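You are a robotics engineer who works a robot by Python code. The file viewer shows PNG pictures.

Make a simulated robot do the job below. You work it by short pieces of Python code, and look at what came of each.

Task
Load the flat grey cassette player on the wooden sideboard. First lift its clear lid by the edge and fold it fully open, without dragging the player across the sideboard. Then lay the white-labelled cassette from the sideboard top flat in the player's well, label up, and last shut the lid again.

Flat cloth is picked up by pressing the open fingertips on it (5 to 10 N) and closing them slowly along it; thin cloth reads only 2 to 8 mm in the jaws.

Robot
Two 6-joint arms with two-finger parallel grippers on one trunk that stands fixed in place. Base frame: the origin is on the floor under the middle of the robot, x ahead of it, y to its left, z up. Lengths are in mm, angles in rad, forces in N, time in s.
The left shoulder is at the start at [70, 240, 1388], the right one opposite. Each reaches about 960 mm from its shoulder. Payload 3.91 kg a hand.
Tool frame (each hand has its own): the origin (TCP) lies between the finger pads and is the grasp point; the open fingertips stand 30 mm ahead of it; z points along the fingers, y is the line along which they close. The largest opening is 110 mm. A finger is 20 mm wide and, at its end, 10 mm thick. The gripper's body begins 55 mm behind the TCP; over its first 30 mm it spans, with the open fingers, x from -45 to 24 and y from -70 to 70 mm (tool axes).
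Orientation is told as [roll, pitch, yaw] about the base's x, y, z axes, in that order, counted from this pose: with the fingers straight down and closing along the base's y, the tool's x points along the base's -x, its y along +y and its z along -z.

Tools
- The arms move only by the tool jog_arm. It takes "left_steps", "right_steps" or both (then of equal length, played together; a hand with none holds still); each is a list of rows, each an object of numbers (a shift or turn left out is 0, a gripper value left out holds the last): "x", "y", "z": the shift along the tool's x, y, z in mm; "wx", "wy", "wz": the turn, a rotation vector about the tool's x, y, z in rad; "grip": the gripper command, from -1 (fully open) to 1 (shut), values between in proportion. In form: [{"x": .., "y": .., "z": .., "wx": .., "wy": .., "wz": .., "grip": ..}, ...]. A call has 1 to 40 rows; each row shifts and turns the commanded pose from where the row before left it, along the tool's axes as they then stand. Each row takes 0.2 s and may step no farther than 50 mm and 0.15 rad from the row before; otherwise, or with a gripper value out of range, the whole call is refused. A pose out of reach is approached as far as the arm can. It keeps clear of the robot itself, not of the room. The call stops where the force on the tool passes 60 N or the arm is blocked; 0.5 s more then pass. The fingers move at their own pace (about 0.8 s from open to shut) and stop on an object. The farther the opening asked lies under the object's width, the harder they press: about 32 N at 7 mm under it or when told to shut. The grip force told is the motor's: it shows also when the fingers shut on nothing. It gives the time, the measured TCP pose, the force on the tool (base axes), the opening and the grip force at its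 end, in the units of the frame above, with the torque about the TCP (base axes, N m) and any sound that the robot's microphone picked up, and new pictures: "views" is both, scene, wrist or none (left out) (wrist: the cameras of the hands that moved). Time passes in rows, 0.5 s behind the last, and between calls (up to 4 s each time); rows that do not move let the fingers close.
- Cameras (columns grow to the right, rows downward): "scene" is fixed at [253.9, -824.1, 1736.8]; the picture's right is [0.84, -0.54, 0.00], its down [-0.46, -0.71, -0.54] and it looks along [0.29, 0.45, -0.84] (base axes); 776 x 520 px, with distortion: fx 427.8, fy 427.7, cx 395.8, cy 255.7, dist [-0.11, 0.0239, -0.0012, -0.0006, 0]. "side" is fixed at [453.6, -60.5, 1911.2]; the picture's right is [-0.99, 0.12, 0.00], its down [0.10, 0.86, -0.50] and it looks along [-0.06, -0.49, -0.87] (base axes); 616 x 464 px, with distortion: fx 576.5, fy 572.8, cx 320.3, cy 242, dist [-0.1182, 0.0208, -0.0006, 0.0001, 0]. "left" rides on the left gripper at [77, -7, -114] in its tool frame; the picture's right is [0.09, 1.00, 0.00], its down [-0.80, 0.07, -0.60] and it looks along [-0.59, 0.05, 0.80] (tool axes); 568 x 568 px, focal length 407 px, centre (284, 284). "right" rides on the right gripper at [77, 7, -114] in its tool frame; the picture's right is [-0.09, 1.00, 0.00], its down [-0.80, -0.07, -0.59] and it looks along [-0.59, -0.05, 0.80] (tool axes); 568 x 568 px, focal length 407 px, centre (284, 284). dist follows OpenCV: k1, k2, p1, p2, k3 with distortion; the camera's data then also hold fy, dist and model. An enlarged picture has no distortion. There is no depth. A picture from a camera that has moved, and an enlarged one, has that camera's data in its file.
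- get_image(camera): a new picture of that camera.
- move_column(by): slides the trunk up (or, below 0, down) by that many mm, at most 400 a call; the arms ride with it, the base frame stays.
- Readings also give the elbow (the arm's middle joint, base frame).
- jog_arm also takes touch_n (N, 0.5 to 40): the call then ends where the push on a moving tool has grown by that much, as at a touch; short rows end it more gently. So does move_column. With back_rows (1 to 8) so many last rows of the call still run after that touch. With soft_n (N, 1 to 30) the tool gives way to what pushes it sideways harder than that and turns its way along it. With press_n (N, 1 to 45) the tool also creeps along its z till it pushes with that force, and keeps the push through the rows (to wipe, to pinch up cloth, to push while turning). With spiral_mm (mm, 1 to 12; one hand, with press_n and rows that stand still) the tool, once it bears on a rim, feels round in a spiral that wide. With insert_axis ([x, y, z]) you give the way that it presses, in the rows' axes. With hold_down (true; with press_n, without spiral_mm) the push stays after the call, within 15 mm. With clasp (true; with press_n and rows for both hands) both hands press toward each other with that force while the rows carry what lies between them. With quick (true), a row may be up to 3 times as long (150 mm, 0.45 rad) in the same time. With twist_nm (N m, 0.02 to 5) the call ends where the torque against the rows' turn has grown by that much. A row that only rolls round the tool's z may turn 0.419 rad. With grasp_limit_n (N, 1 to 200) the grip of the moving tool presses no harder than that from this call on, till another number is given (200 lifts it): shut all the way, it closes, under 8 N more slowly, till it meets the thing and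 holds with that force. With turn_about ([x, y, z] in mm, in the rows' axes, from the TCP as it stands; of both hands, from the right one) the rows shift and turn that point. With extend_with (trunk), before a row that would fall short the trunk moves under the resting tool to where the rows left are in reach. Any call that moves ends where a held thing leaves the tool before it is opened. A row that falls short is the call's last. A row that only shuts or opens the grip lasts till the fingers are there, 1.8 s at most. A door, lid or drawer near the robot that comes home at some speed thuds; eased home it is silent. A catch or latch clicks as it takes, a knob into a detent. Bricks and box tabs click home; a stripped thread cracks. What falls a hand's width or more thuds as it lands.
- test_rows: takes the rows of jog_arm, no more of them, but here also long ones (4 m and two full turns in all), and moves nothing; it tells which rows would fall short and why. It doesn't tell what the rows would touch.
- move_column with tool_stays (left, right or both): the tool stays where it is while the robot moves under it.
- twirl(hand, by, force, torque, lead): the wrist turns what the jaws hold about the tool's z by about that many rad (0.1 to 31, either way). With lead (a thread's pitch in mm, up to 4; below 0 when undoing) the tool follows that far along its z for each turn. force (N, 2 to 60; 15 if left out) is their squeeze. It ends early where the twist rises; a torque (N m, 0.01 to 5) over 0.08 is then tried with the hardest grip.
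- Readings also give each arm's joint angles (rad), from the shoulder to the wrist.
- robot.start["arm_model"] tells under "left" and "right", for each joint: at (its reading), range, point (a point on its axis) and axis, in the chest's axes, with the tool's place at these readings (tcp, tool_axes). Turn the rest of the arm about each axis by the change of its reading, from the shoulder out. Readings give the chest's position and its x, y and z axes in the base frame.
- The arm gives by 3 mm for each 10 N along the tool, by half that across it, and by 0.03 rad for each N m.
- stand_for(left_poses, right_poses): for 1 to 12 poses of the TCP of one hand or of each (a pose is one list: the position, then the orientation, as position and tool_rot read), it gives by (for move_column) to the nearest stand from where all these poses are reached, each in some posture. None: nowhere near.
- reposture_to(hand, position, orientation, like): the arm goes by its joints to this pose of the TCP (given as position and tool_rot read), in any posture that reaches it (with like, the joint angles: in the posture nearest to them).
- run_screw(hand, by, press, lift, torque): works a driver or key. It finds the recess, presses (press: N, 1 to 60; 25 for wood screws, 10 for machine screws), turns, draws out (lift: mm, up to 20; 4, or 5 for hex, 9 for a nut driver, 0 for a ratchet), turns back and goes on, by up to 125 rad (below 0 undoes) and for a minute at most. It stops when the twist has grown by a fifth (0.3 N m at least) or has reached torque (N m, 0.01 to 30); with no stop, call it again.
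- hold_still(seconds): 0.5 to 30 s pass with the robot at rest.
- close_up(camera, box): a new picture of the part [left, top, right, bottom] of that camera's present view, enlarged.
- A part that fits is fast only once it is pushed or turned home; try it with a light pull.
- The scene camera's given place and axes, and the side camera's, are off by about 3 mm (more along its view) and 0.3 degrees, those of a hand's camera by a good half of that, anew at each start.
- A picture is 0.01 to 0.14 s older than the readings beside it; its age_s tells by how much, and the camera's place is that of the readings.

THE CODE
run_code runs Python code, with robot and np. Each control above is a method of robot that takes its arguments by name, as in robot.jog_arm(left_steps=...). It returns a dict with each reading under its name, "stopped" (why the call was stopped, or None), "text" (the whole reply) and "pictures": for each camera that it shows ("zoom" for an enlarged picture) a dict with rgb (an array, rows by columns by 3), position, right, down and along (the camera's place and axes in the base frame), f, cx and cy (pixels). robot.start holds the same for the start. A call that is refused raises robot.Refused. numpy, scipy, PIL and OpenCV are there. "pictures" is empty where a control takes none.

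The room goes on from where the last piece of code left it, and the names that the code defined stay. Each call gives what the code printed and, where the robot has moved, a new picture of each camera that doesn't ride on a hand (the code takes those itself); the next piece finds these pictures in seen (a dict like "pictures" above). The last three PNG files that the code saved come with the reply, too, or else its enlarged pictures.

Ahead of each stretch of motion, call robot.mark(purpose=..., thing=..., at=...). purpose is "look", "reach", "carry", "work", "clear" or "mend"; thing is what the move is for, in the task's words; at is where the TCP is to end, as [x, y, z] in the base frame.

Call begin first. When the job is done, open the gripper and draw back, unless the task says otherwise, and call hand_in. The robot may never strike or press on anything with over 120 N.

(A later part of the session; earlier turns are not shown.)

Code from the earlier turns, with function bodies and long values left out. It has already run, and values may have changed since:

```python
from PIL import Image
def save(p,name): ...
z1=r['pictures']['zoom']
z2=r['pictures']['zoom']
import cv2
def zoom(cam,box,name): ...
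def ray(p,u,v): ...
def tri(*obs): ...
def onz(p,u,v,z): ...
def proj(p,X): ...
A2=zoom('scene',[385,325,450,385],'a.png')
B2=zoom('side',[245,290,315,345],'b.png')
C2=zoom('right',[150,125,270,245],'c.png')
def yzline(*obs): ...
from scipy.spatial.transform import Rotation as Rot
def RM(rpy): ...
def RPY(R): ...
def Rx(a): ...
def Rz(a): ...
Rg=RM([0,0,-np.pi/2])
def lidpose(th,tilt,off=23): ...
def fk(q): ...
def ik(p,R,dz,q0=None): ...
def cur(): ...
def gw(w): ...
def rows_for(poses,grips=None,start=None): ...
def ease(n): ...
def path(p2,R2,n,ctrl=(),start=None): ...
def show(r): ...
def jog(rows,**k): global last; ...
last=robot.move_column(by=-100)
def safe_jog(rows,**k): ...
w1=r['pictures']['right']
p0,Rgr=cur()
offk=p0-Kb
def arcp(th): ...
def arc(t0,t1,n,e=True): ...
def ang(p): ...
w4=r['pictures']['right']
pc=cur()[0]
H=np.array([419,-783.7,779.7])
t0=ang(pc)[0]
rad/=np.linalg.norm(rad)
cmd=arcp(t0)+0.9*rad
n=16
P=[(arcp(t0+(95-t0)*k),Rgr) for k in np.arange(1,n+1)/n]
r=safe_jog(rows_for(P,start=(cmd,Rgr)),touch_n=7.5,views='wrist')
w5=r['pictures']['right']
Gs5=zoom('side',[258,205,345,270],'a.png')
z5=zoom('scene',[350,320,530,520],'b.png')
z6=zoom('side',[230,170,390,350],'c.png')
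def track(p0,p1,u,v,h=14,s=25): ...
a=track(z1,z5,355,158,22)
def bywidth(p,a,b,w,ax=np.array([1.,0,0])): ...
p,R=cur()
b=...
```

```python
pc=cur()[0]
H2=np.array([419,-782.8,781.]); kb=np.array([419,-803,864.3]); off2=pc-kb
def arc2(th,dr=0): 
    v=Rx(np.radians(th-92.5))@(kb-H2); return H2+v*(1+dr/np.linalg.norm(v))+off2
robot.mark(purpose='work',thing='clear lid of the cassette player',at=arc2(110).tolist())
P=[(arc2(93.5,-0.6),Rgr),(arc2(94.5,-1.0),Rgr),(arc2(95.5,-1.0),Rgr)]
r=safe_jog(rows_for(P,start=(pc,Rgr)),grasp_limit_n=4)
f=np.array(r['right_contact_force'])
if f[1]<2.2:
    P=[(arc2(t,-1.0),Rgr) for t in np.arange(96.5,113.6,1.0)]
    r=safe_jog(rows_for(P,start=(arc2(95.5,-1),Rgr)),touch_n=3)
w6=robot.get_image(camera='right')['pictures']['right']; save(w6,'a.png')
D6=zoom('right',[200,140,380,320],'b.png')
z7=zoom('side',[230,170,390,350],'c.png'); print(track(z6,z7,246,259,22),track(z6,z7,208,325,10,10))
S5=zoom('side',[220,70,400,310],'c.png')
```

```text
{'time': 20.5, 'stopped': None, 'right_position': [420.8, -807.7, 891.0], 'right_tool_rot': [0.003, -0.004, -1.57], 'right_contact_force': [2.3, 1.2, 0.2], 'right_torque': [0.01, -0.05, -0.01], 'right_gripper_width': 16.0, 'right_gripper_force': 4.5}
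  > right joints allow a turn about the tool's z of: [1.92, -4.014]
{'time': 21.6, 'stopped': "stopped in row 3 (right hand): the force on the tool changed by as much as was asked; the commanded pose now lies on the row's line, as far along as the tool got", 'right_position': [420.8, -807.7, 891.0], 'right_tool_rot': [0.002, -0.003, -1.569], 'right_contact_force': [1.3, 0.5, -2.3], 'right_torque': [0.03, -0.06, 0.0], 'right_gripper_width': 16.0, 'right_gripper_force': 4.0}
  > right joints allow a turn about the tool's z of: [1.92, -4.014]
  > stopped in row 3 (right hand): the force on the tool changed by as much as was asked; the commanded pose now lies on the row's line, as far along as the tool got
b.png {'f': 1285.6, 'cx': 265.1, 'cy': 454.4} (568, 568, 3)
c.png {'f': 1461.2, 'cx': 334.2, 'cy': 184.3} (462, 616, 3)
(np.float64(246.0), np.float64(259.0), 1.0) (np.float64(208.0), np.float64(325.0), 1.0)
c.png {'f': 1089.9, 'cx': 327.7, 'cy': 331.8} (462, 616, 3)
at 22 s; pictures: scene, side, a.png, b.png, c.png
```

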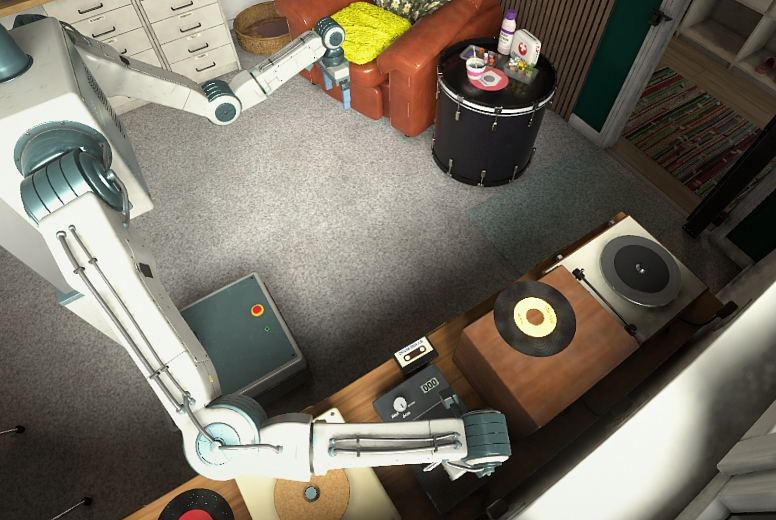

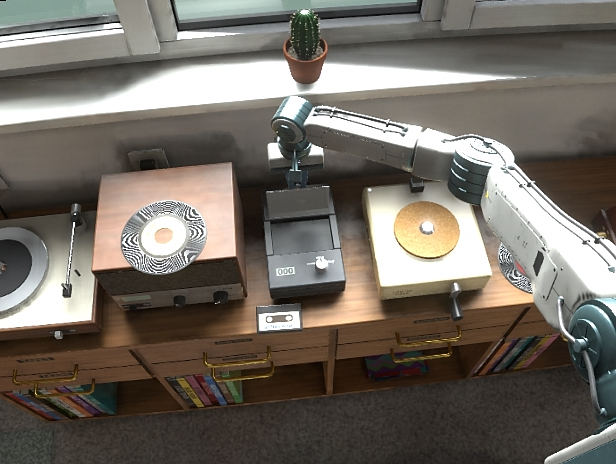

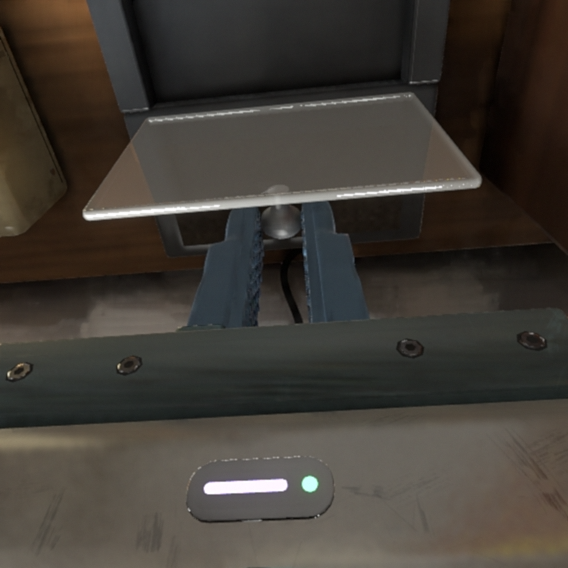

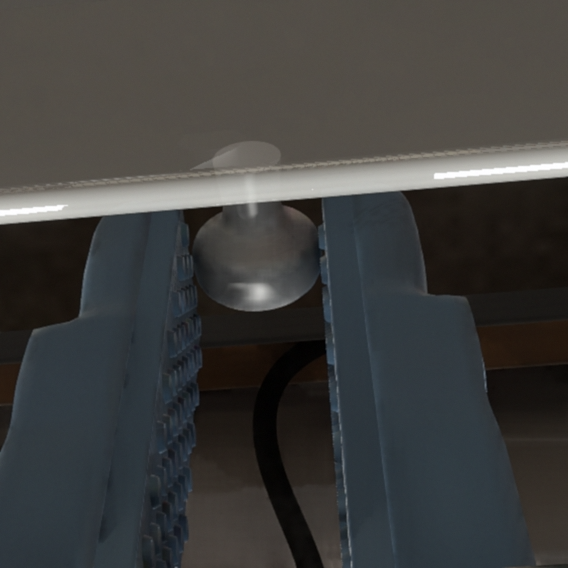

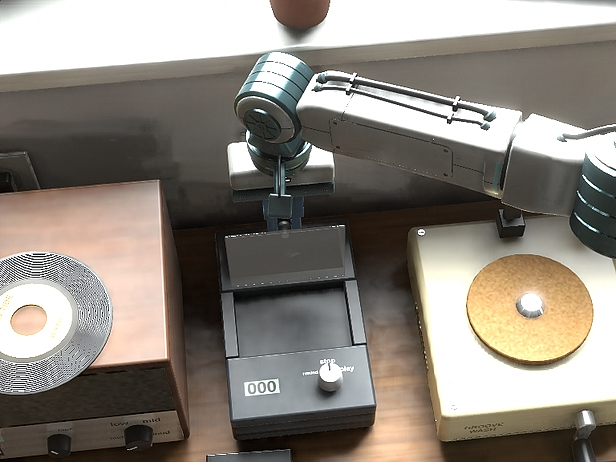

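```python
Ga=zoom('side',[258,175,345,240],'a.png')
r=jog([{'x':-0.8,'z':0.5},{'x':-0.7,'z':0.5},{},{},{},{}])
Gb=zoom('side',[258,175,345,240],'b.png')
print('lid',track(Ga,Gb,62,120,12,12),track(Ga,Gb,503,82,12,12),'player',track(Ga,Gb,88,332,12,12),track(Ga,Gb,506,290,12,12))
```

```text
a.png {'f': 4054.7, 'cx': 440.6, 'cy': 475.8} (462, 616, 3)
{'time': 22.9, 'stopped': None, 'right_position': [420.9, -807.7, 891.0], 'right_tool_rot': [0.002, -0.003, -1.569], 'right_contact_force': [1.3, 3.5, 1.2], 'right_torque': [0.1, 0.0, 0.0], 'right_gripper_width': 16.0, 'right_gripper_force': 3.7}
  > right joints allow a turn about the tool's z of: [1.92, -4.014]
b.png {'f': 4054.7, 'cx': 440.6, 'cy': 475.8} (462, 616, 3)
lid (np.float64(61.9), np.float64(120.0), 0.99) (np.float64(502.9), np.float64(82.0), 1.0) player (np.float64(88.0), np.float64(332.0), 1.0) (np.float64(506.0), np.float64(290.0), 1.0)
at 23 s; pictures: scene, side, a.png, b.png
```

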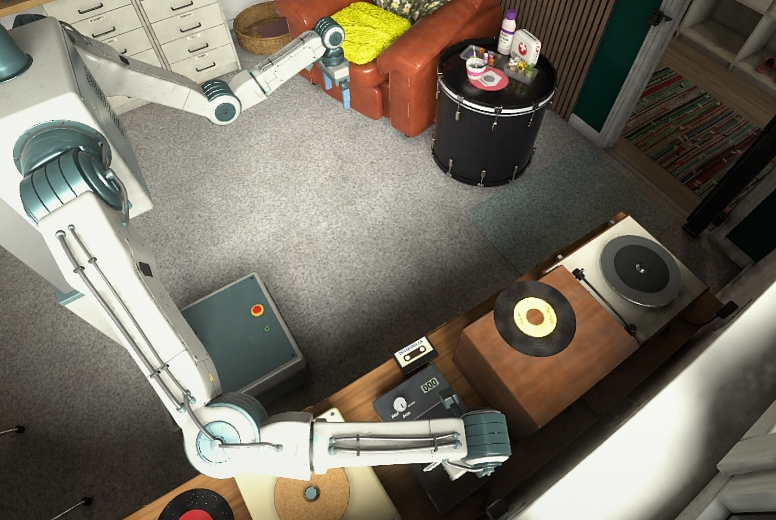

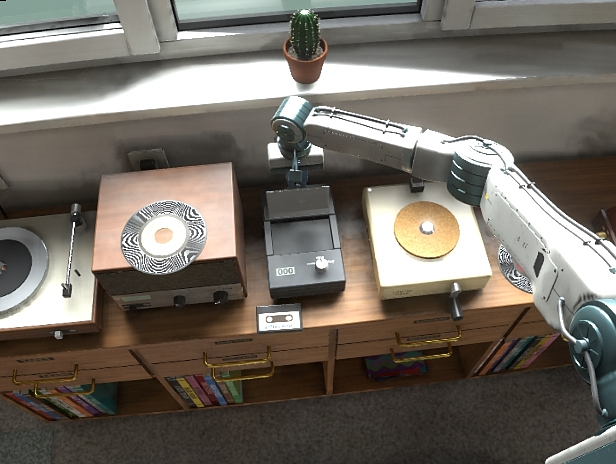

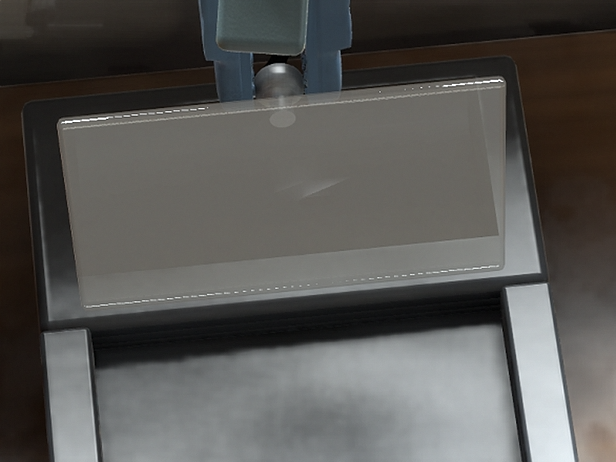

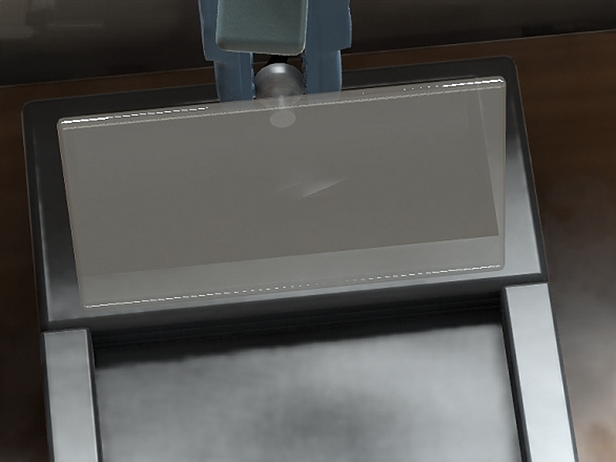

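```python
zt=777
print('well side cam',[onz(Gs5,*q,zt) for q in[(90,117),(108,355),(502,73),(535,310),(40,118),(58,358),(549,69),(586,306)]])
for w,pts in((w4,[(128,58),(160,183),(422,30),(410,163),(96,60),(456,26)]),):
    print([onz(w,*q,zt) for q in pts])
def onx(p,u,v,x):
    o,d=ray(p,u,v); return (o+d*(x-o[0])/d[0]).round(1)
def bright(p,name,g=2.0,box=None,s=1):
    a=p['rgb'].astype(float)/255; a=(a**(1/g)*255).astype(np.uint8); I=Image.fromarray(a)
    if box: I=I.crop(box)
    I.resize((I.width*s,I.height*s),Image.BICUBIC).save(name)
bright(w4,'a.png',1.5,(80,10,480,200),3)
p,R=cur()
def ontoolx(im,u,v,x):
    o,d=ray(im,u,v); o=R.T@(o-p); d=R.T@d; return (o+d*(x-o[0])/d[0]).round(1)
for q in [(323,189),(385,183),(412,210),(426,292),(467,297),(486,390),(532,567),(342,567)]: print(q,ontoolx(D6,*q,9.5))
for q in [(180,202),(120,204),(98,225),(79,318),(34,330),(15,410),(167,567)]: print(q,ontoolx(D6,*q,9.5))
W1=zoom('right',[80,0,220,140],'b.png'); bright(W1,'b.png'); W2=zoom('right',[340,0,480,140],'c.png'); bright(W2,'c.png')
```

```text
well side cam [array([ 485.8, -775.5,  777. ]), array([ 486.7, -686. ,  777. ]), array([ 349.3, -776.7,  777. ]), array([ 349.9, -686.5,  777. ]), array([ 502.2, -777. ,  777. ]), array([ 502.5, -686.8,  777. ]), array([ 333.7, -776.5,  777. ]), array([ 333.6, -686. ,  777. ])]
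[array([ 350.6, -686. ,  777. ]), array([ 349. , -747.8,  777. ]), array([ 486.7, -686.6,  777. ]), array([ 487.3, -748.5,  777. ]), array([ 335.4, -685.5,  777. ]), array([ 501.8, -686.4,  777. ])]
(323, 189) [ 9.5  8.3 27. ]
(385, 183) [ 9.5 15.6 27.3]
(412, 210) [ 9.5 18.1 19.5]
(426, 292) [ 9.5 17.8  0.6]
(467, 297) [ 9.5 21.7 -1.1]
(486, 390) [  9.5  21.3 -18. ]
(532, 567) [  9.5  21.3 -42. ]
(342, 567) [  9.5   7.2 -40.6]
(180, 202) [ 9.5 -8.8 26.7]
(120, 204) [  9.5 -16.1  27.5]
(98, 225) [  9.5 -18.2  22.2]
(79, 318) [  9.5 -18.    0.8]
(34, 330) [  9.5 -22.4  -1. ]
(15, 410) [  9.5 -22.1 -15.5]
(167, 567) [  9.5  -6.4 -39.2]
b.png {'f': 1652.9, 'cx': 827.7, 'cy': 1152.2} (568, 568, 3)
c.png {'f': 1652.9, 'cx': -227.2, 'cy': 1152.2} (568, 568, 3)
at 23 s; pictures: a.png, b.png, c.png
```

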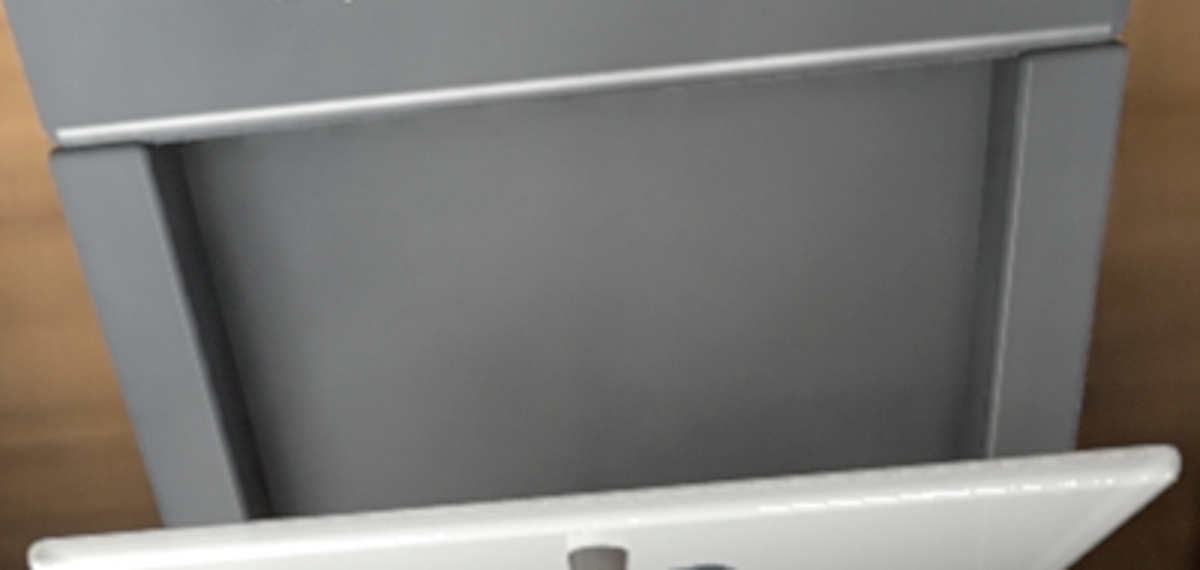

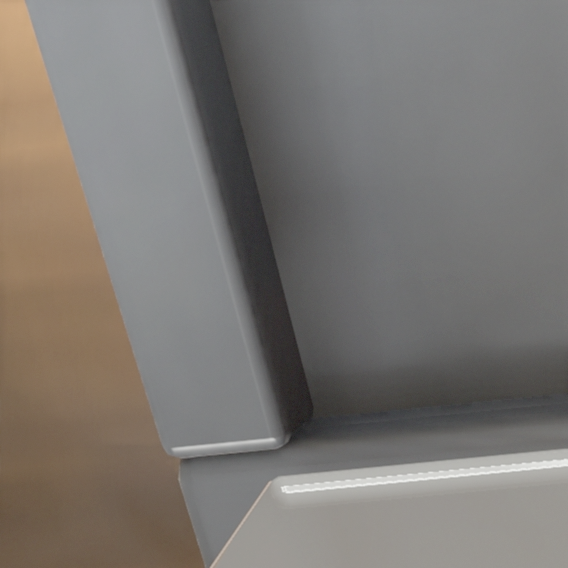

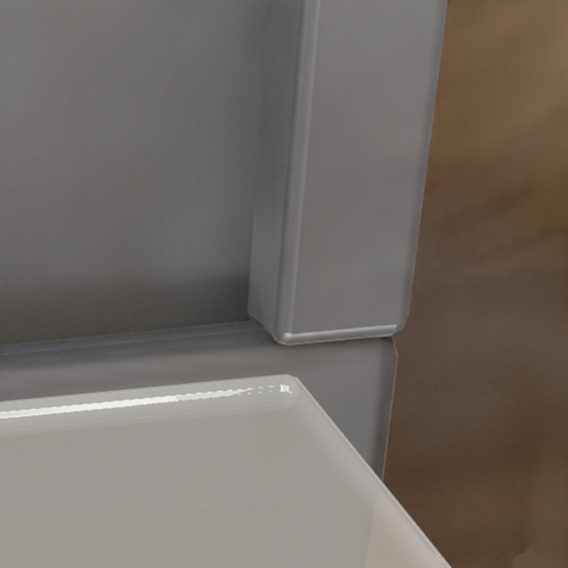

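```python
xl=onz(W1,286,440,776.5); xr=onz(W2,277,338,776.5); print(xl,xr,onx(W1,313,415,xl[0]),onx(W2,248,312,xr[0]),onx(W1,211,0,xl[0]))
p_open=cur()[0].copy()
Rc=Rz(np.radians(-2.35))@Rg
pc=cur()[0]; up=pc+np.array([0,-1,22.]); prec=np.array([488.5,-551,800.])
P=[(pc,Rgr),(pc,Rgr),(pc,Rgr),(pc+[0,-0.5,4],Rgr),(pc+[0,-1,12],Rgr),(up,Rgr)]
from scipy.interpolate import CubicSpline
def spline(pts,Ra,Rb,step=22,tail=True,head=False):
    pts=np.array(pts,float); s=np.r_[0,np.cumsum(np.linalg.norm(np.diff(pts,axis=0),axis=1))]; cs=CubicSpline(s,pts,bc_type='natural')
    n=int(np.ceil(s[-1]/step))+1; t=(np.arange(n)+.5)/n; v=np.ones(n)
    if tail: v=np.minimum(v,(1-t)/0.25*0.8+0.2)
    v=np.minimum(v,t/0.25*(0.8 if head else 0.5)+(0.2 if head else 0.5))
    k=np.cumsum(v)/v.sum(); w=Rot.from_matrix(Ra.T@Rb).as_rotvec()
    return [(cs(a*s[-1]),Ra@Rot.from_rotvec(w*a).as_matrix()) for a in k]
Q=spline([up,(422,-798,925),(425,-770,926),(440,-680,890),(466,-580,845),prec],Rgr,Rc)
q=np.array(last['right_joint angles'])
for p,R in Q:
    q,e,el,w,ax=ik(p,R,-100,q); print(p.round(),q.round(2),round(e,1))
g=[gw(30)]*len(P)+[gw(30)]*4+[-1]*(len(Q)-4)
rows=rows_for(P+Q,g,start=(pc,Rgr)); print(len(rows),robot.test_rows(right_steps=rows)['text'])
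```

```text
[ 353.2 -779.8  776.5] [ 488.2 -779.3  776.5] [ 353.2 -779.9  762.3] [ 488.2 -779.   760.7] [ 353.2 -732.9  761. ]
[ 422. -800.  923.] [ 0.11  1.21  0.    1.08  1.21 -1.5   1.12] 0.0
[ 423. -786.  928.] [ 0.06  1.24  0.    1.15  1.24 -1.49  1.18] 0.0
[ 425. -766.  925.] [ 0.01  1.25 -0.    1.22  1.27 -1.47  1.24] 0.0
[ 428. -744.  918.] [-0.02  1.25 -0.    1.28  1.27 -1.46  1.31] 0.0
[ 432. -723.  910.] [-0.04  1.23 -0.    1.34  1.24 -1.46  1.36] 0.0
[ 436. -703.  900.] [-0.04  1.19 -0.    1.38  1.21 -1.47  1.41] 0.0
[ 440. -682.  891.] [-0.03  1.16 -0.    1.43  1.17 -1.48  1.46] 0.0
[ 444. -660.  883.] [-0.02  1.12  0.    1.47  1.12 -1.5   1.5 ] 0.0
[ 448. -637.  875.] [-0.01  1.07 -0.    1.51  1.07 -1.53  1.54] 0.0
[ 453. -615.  867.] [ 0.01  1.02  0.    1.54  1.02 -1.56  1.57] 0.0
[ 459. -596.  857.] [ 0.03  0.95 -0.    1.56  0.96 -1.6   1.59] 0.0
[ 467. -579.  844.] [ 0.06  0.89  0.    1.56  0.89 -1.62  1.6 ] 0.0
[ 474. -567.  829.] [ 0.08  0.83 -0.    1.54  0.83 -1.63  1.58] 0.0
[ 481. -559.  816.] [ 0.1   0.78 -0.    1.51  0.78 -1.63  1.57] 0.0
[ 486. -554.  806.] [ 0.12  0.75 -0.    1.49  0.75 -1.63  1.56] 0.0
[ 488. -551.  800.] [ 0.12  0.73 -0.    1.48  0.73 -1.63  1.55] 0.0
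22 every row is in reach
at 23 s; pictures: scene, side
```

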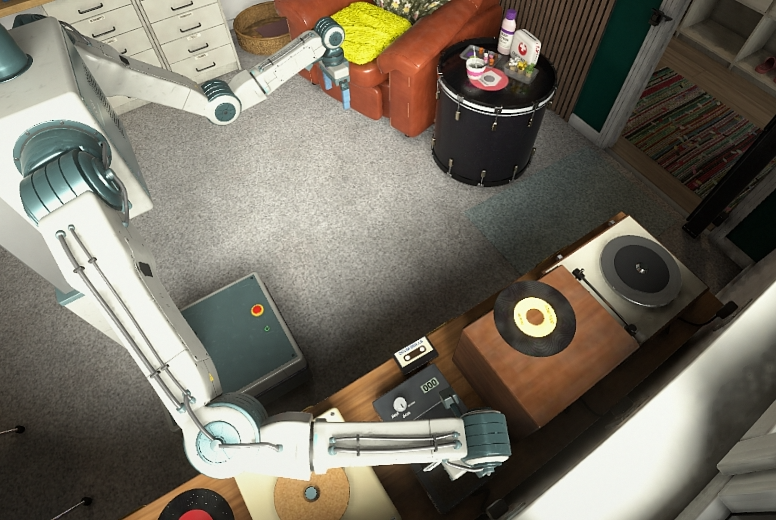

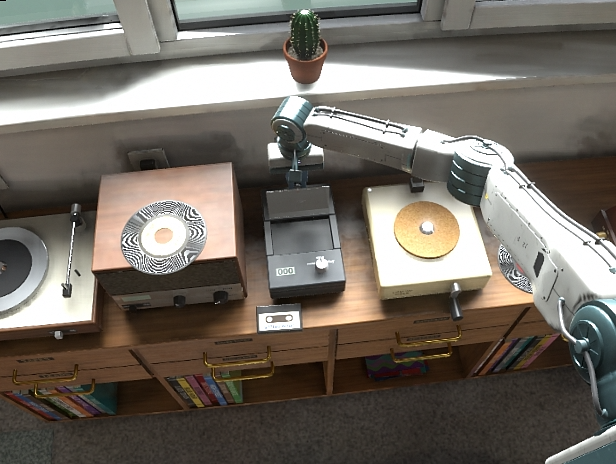

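```python
robot.mark(purpose='clear',thing='clear lid of the cassette player',at=pc.tolist())
r=jog([{'grip':gw(30)}])
robot.mark(purpose='reach',thing='white-labelled cassette',at=prec.tolist())
r=safe_jog(rows[3:],views='wrist',grasp_limit_n=20); w7=r['pictures']['right']; save(w7,'a.png')
Dc=zoom('right',[90,0,480,390],'b.png')
z8=zoom('side',[230,170,390,350],'c.png')
```

```text
{'time': 24.3, 'stopped': None, 'right_position': [420.5, -808.6, 890.5], 'right_tool_rot': [0.001, -0.002, -1.569], 'right_contact_force': [0.5, 1.1, 0.4], 'right_torque': [0.01, -0.03, 0.01], 'right_gripper_width': 29.8, 'right_gripper_force': 0.0}
  > right joints allow a turn about the tool's z of: [1.92, -4.014]
{'time': 28.5, 'stopped': None, 'right_position': [486.1, -550.4, 796.0], 'right_tool_rot': [-0.005, -0.001, -1.608], 'right_contact_force': [-0.5, -0.3, 0.0], 'right_torque': [0.01, 0.0, 0.03], 'right_gripper_width': 109.6, 'right_gripper_force': 0.1}
  > right joints allow a turn about the tool's z of: [1.396, -4.538]
b.png {'f': 593.3, 'cx': 282.5, 'cy': 413.6} (568, 568, 3)
c.png {'f': 1461.2, 'cx': 334.2, 'cy': 184.3} (462, 616, 3)
at 29 s; pictures: scene, side, a.png, b.png, c.png
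```

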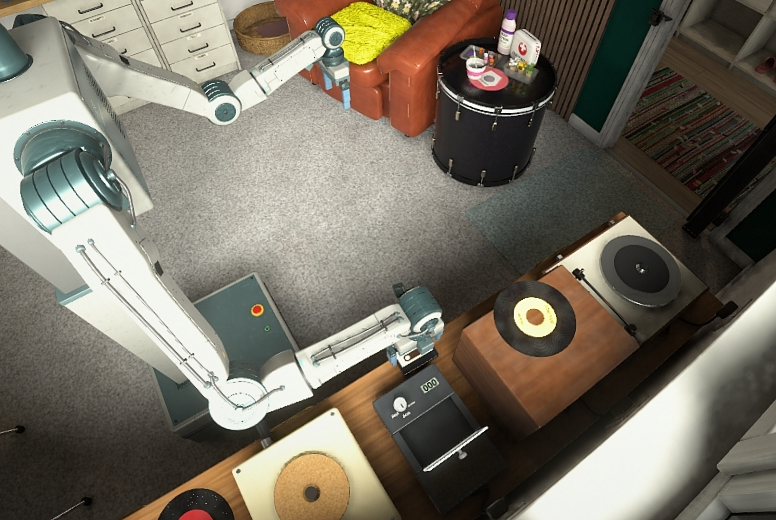

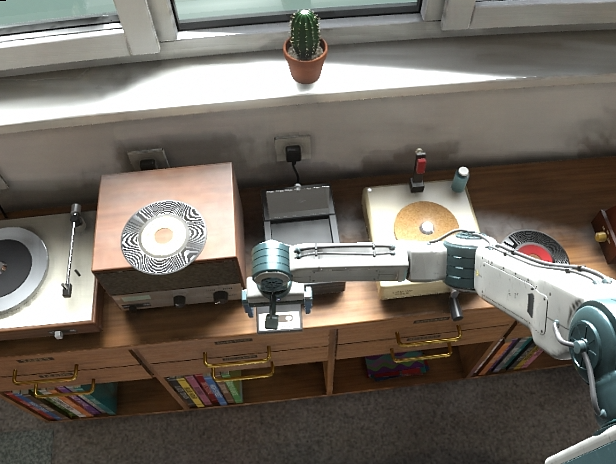

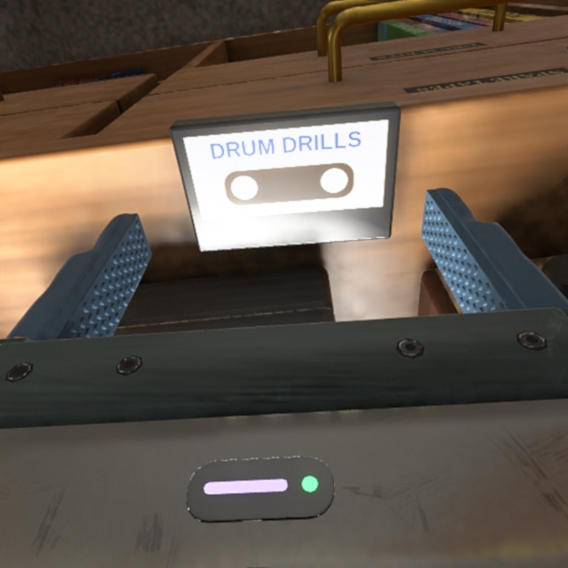

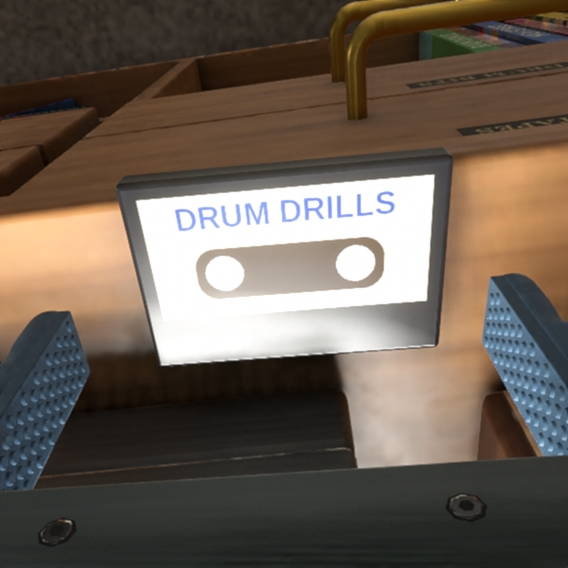

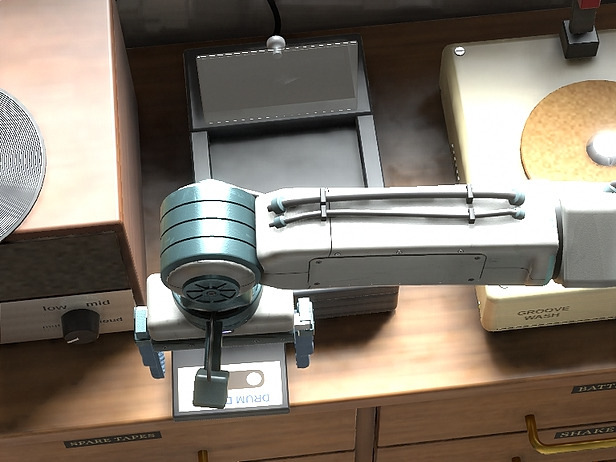

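```python
p,R=cur(); ax=R[:,1]
T=lambda X:(R.T@(np.array(X)-p)).round(1)
a=bywidth(Dc,(135,200),(435,174),88,ax); print('label',a,[T(x) for x in a])
a=bywidth(Dc,(224.7,273),(355.5,262.5),42,ax); print('hubs',a,[T(x) for x in a])
for zc in (733,731):
    cs=[onz(Dc,*q,zc) for q in[(117,187),(453,155),(438,346),(161,366)]]; print([T(c) for c in cs],T(np.mean(cs,axis=0)))
print('finger tips',[ontoolx(Dc,*q,9.5) for q in[(70,311),(490,277)]],[ontoolx(Dc,*q,-9.5) for q in[(89,370),(483,340)]])
print(tri((Dc,135,200),(C2,363,114),(A2,187,246),(B2,473,318)),tri((Dc,435,174),(C2,405,439),(A2,447,98),(B2,137,341)))
print('table edge',yzline((Dc,0,218),(A2,172,284)),yzline((Dc,500,151),(A2,468,96)),yzline((B2,500,318),(A2,172,284)))
Dd=zoom('right',[340,85,430,175],'a.png'); bright(Dd,'a.png',1.6)
Ds=zoom('scene',[390,385,500,485],'b.png'); bright(Ds,'b.png',1.6)
```

```text
label (array([ 444.7, -523.3,  733.6]), array([ 532.6, -526.9,  733.2])) [array([ 25.6, -42.1,  62.6]), array([25.3, 45.9, 62.5])]
hubs (array([ 466.6, -549.8,  731.9]), array([ 508.6, -551.5,  731.7])) [array([ -0.1, -19.2,  64.2]), array([-0.2, 22.8, 64.2])]
[array([ 29.6, -46.6,  63.2]), array([30. , 50.7, 62.7]), array([-32.5,  50.8,  62.8]), array([-32.4, -46.6,  63.3])] [-1.3  2.1 63. ]
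[array([ 29.1, -47.2,  65.2]), array([29.5, 51.3, 64.7]), array([-33.7,  51.2,  64.8]), array([-33.5, -47.3,  65.3])] [-2.1  2.  65. ]
finger tips [array([  9.5, -55.6,  24.9]), array([ 9.5, 53. , 24.7])] [array([ -9.5, -56.3,  26. ]), array([-9.5, 53.7, 26. ])]
(array([ 444.5, -522.5,  733.7]), [0.8, 1.2, 1.2, 1.1]) (array([ 532.4, -526.1,  734.6]), [0.4, 1.1, 0.7, 1.1])
table edge [-526.3  723.1] [-525.6  723.1] [-525.6  720.8]
a.png {'f': 2571.1, 'cx': -353.4, 'cy': 1255.9} (568, 568, 3)
b.png {'f': 2053.4, 'cx': 141.4, 'cy': -627.9} (519, 776, 3)
at 29 s; pictures: a.png, b.png
```

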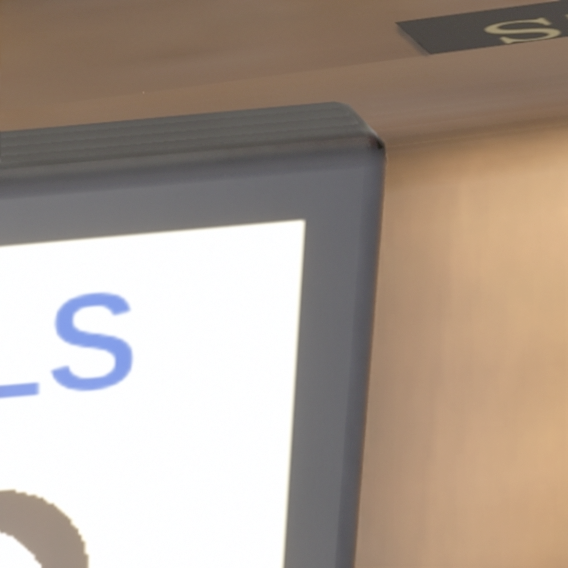

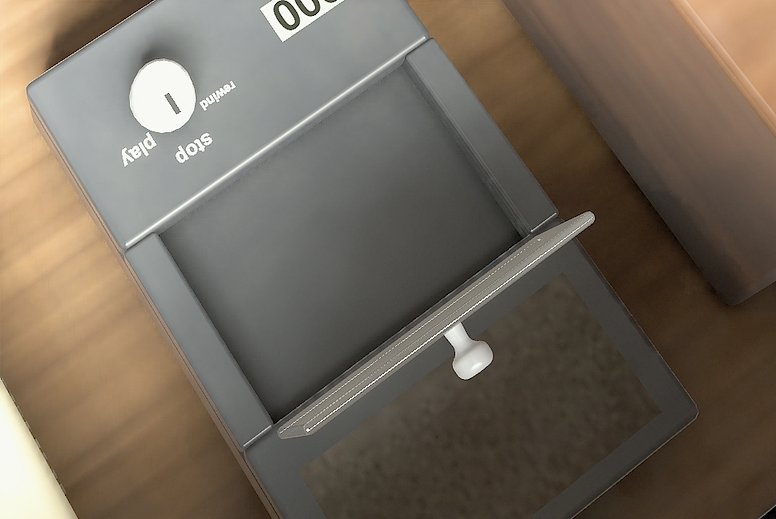

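```python
p,R=cur(); gc=p+R@np.array([-0.8,2.7,43])
robot.mark(purpose='reach',thing='white-labelled cassette',at=gc.tolist())
r=safe_jog(rows_for(path(gc,R,9,ctrl=[p+R@np.array([-0.8,2.7,10])])),touch_n=5,views='wrist'); save(r['pictures']['right'],'a.png')
if r['stopped'] is None:
    r=jog([{'grip':1.0}],grasp_limit_n=15,views='wrist'); w8=r['pictures']['right']; save(w8,'b.png')
z9=zoom('side',[240,280,320,345],'c.png')
```

```text
{'time': 31.0, 'stopped': None, 'right_position': [488.6, -551.9, 754.3], 'right_tool_rot': [-0.005, -0.001, -1.608], 'right_contact_force': [-1.0, 0.0, 1.0], 'right_torque': [0.01, 0.0, 0.01], 'right_gripper_width': 109.6, 'right_gripper_force': 0.0}
  > right joints allow a turn about the tool's z of: [1.396, -4.363]
{'time': 32.6, 'stopped': None, 'right_position': [488.8, -552.4, 754.5], 'right_tool_rot': [-0.006, 0.0, -1.608], 'right_contact_force': [1.0, 0.1, 1.1], 'right_torque': [-0.03, -0.02, 0.0], 'right_gripper_width': 99.5, 'right_gripper_force': 12.1}
  > right joints allow a turn about the tool's z of: [1.396, -4.363]
c.png {'f': 4032.7, 'cx': 591.5, 'cy': -267.8} (462, 616, 3)
at 33 s; pictures: scene, side, a.png, b.png, c.png
```

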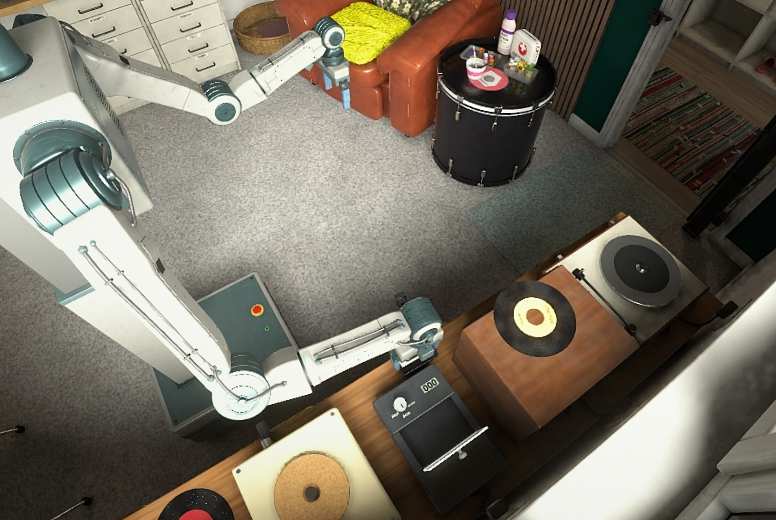

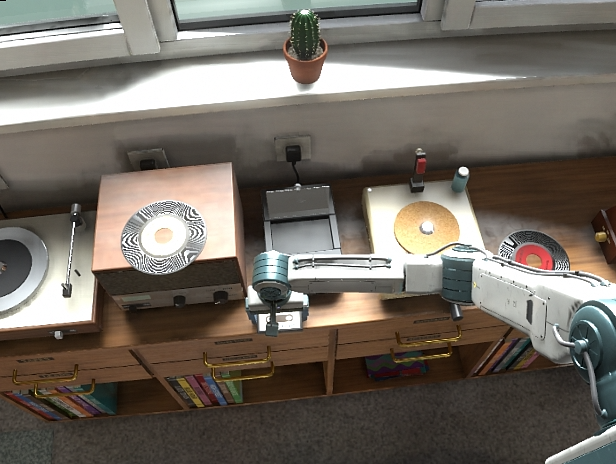

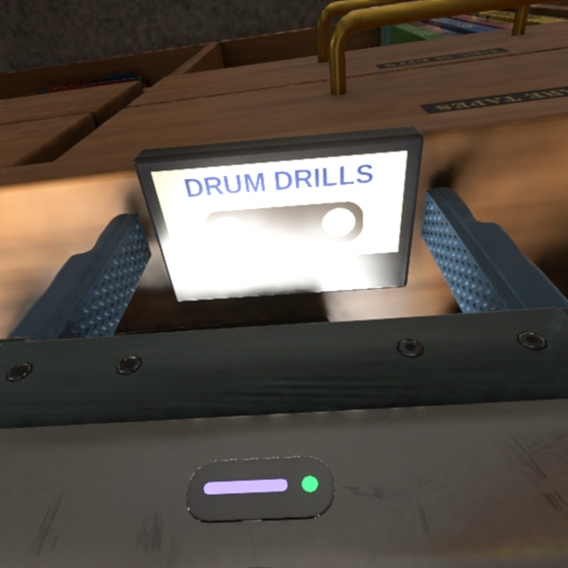

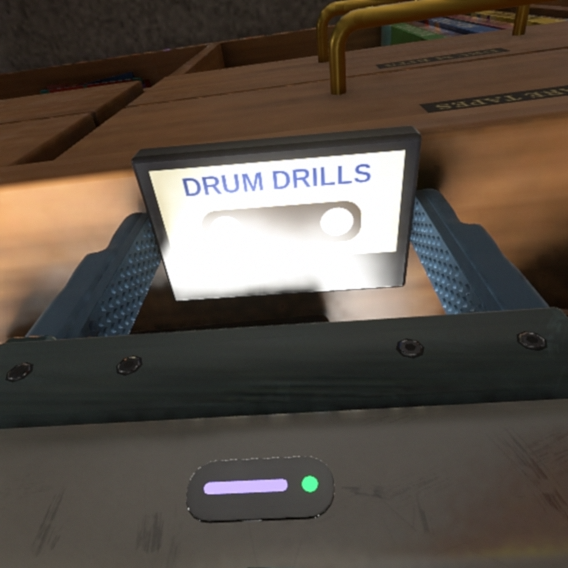

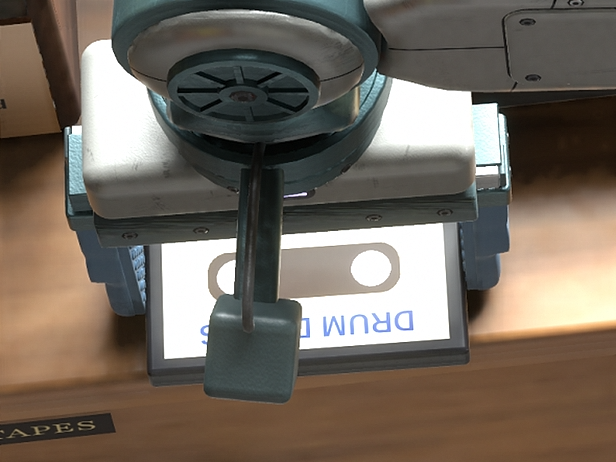

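```python
p,R=cur(); Rw=Rz(np.radians(2.3))@R; prew=np.array([420.5,-731.5,826.])
robot.mark(purpose='carry',thing='white-labelled cassette',at=[420.5,-731.5,794])
Q=path(prew,Rw,18,ctrl=[(486,-545,860),(450,-560,880),(420,-700,870),(420.5,-731.5,880)])
for a,b in Q: print(a.round())
assert all(a[2]>822 for a,b in Q if a[1]<-565) and all(a[2]>845 for a,b in Q if -700<a[1]<-592)
r=safe_jog(rows_for(Q),views='wrist'); w9=r['pictures']['right']; bright(w9,'a.png',1.5,s=2)
z10=zoom('side',[250,170,360,290],'b.png'); z11=zoom('scene',[380,375,500,485],'c.png')
```

```text
[ 489. -552.  760.]
[ 488. -551.  770.]
[ 487. -551.  783.]
[ 484. -552.  800.]
[ 480. -555.  819.]
[ 473. -564.  837.]
[ 465. -577.  850.]
[ 457. -594.  859.]
[ 449. -612.  865.]
[ 443. -631.  868.]
[ 437. -651.  869.]
[ 431. -671.  869.]
[ 427. -691.  867.]
[ 423. -710.  862.]
[ 421. -724.  853.]
[ 421. -730.  841.]
[ 421. -731.  832.]
[ 420. -732.  826.]
{'time': 36.7, 'stopped': None, 'right_position': [419.2, -731.2, 825.8], 'right_tool_rot': [-0.007, -0.001, -1.571], 'right_contact_force': [-0.2, 0.6, -0.5], 'right_torque': [0.02, 0.0, 0.0], 'right_gripper_width': 99.4, 'right_gripper_force': 15.5}
  > right joints allow a turn about the tool's z of: [1.745, -4.189]
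b.png {'f': 2198.3, 'cx': 366.5, 'cy': 277.0} (462, 616, 3)
c.png {'f': 1875.6, 'cx': 185.4, 'cy': -528.5} (519, 776, 3)
at 37 s; pictures: scene, side, a.png, b.png, c.png
```

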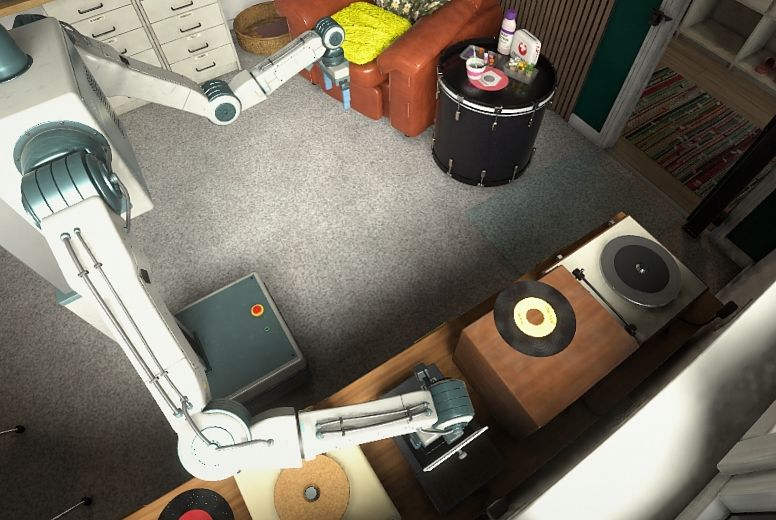

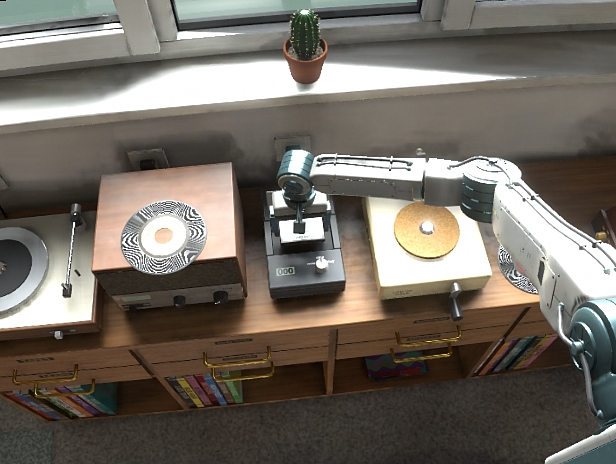

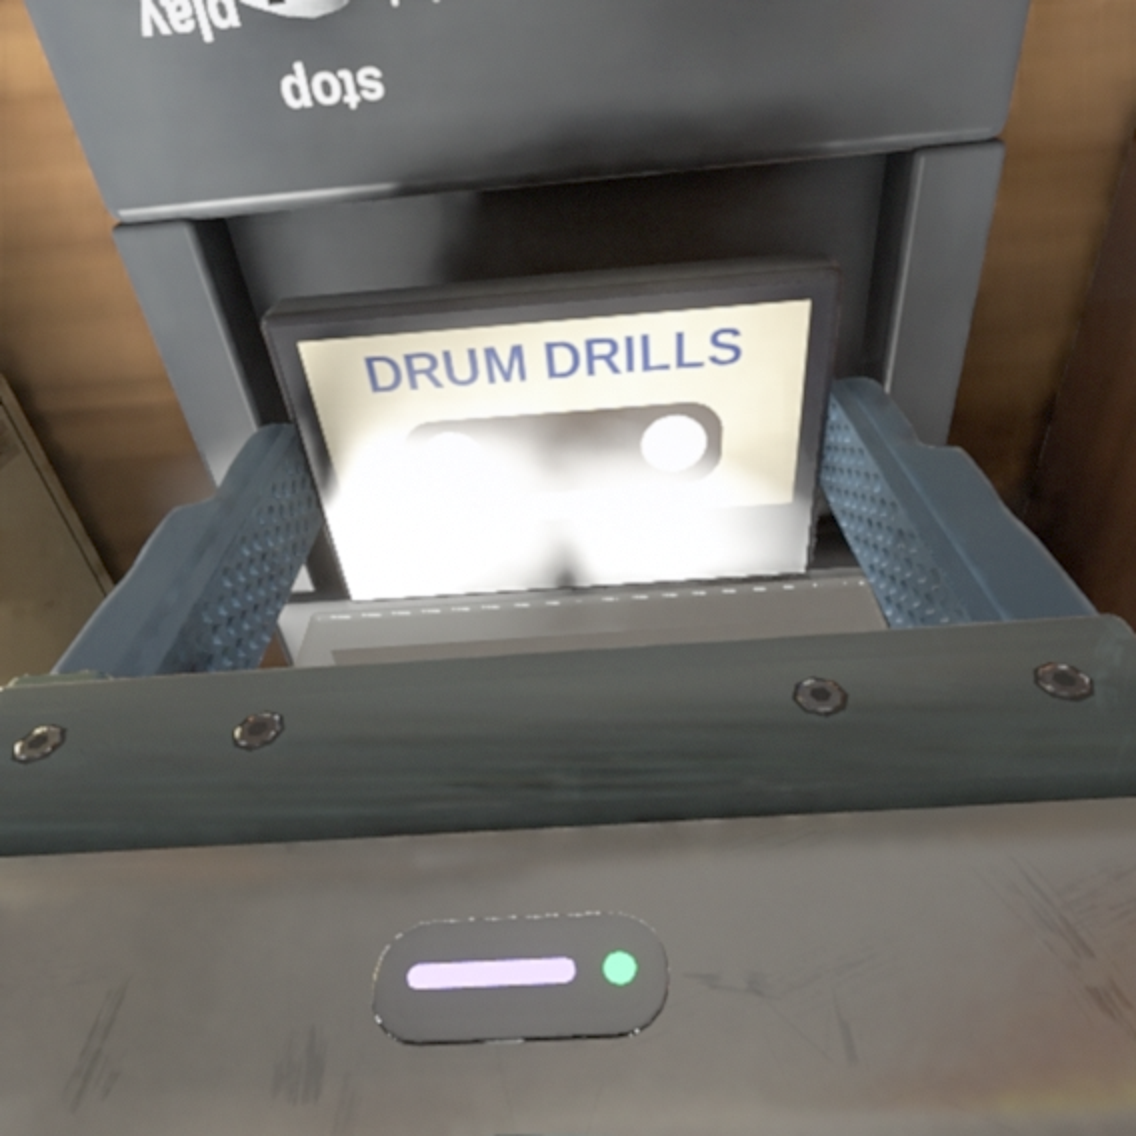

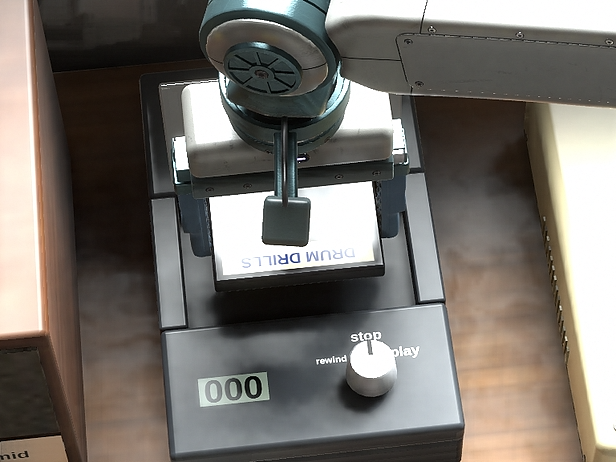

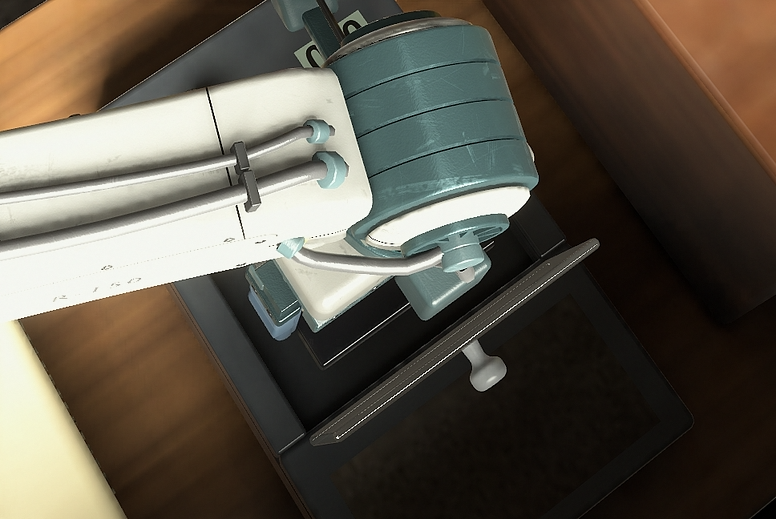

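```python
p,R=cur()
wl=[onz(w9,u/2,v/2,776.5) for u,v in[(191,221),(915,150),(314,589)]]; print(wl)
lab=bywidth(w9,(298/2,341/2),(811/2,299/2),88,R[:,1]); print(lab)
cc=(lab[0]+lab[1])/2+[0,-26.8,0]; wc=np.array([(wl[0][0]+wl[1][0])/2,(wl[0][1]+wl[2][1])/2]); print(cc,wc)
d=wc-cc[:2]; assert np.abs(d).max()<4
tgt=np.array([p[0]+d[0],p[1]+d[1],799.])
robot.mark(purpose='carry',thing='white-labelled cassette',at=[float(tgt[0]),float(tgt[1]),794.])
Q=[(p+[d[0]*k,d[1]*k,-h],R) for k,h in[(.4,4),(.8,9),(1,14),(1,19),(1,23),(1,26),(1,28),(1,29.5),(1,31),(1,32),(1,33),(1,34),(1,35),(1,36),(1,37),(1,38)]]
r=safe_jog(rows_for(Q),touch_n=3,views='wrist'); w10=r['pictures']['right']; bright(w10,'a.png',1.5,s=2)
z10=zoom('side',[250,170,360,290],'b.png')
```

```text
[array([ 352.1, -689.4,  776.5]), array([ 485.9, -689.2,  776.5]), array([ 350.9, -778. ,  776.5])]
(array([ 375.2, -705.1,  802. ]), array([ 463.2, -705.7,  801.5]))
[ 419.2  -732.2   801.75] [ 419.  -733.7]
{'time': 39.7, 'stopped': "stopped in row 13 (right hand): the force on the tool changed by as much as was asked; the commanded pose now lies on the row's line, as far along as the tool got", 'right_position': [420.9, -734.2, 795.3], 'right_tool_rot': [-0.005, -0.001, -1.569], 'right_contact_force': [0.0, 0.1, 0.4], 'right_torque': [0.06, -0.04, 0.01], 'right_gripper_width': 99.4, 'right_gripper_force': 15.7}
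  > right joints allow a turn about the tool's z of: [1.745, -4.189]
  > stopped in row 13 (right hand): the force on the tool changed by as much as was asked; the commanded pose now lies on the row's line, as far along as the tool got
b.png {'f': 2198.3, 'cx': 366.5, 'cy': 277.0} (462, 616, 3)
at 40 s; pictures: scene, side, a.png, b.png
```

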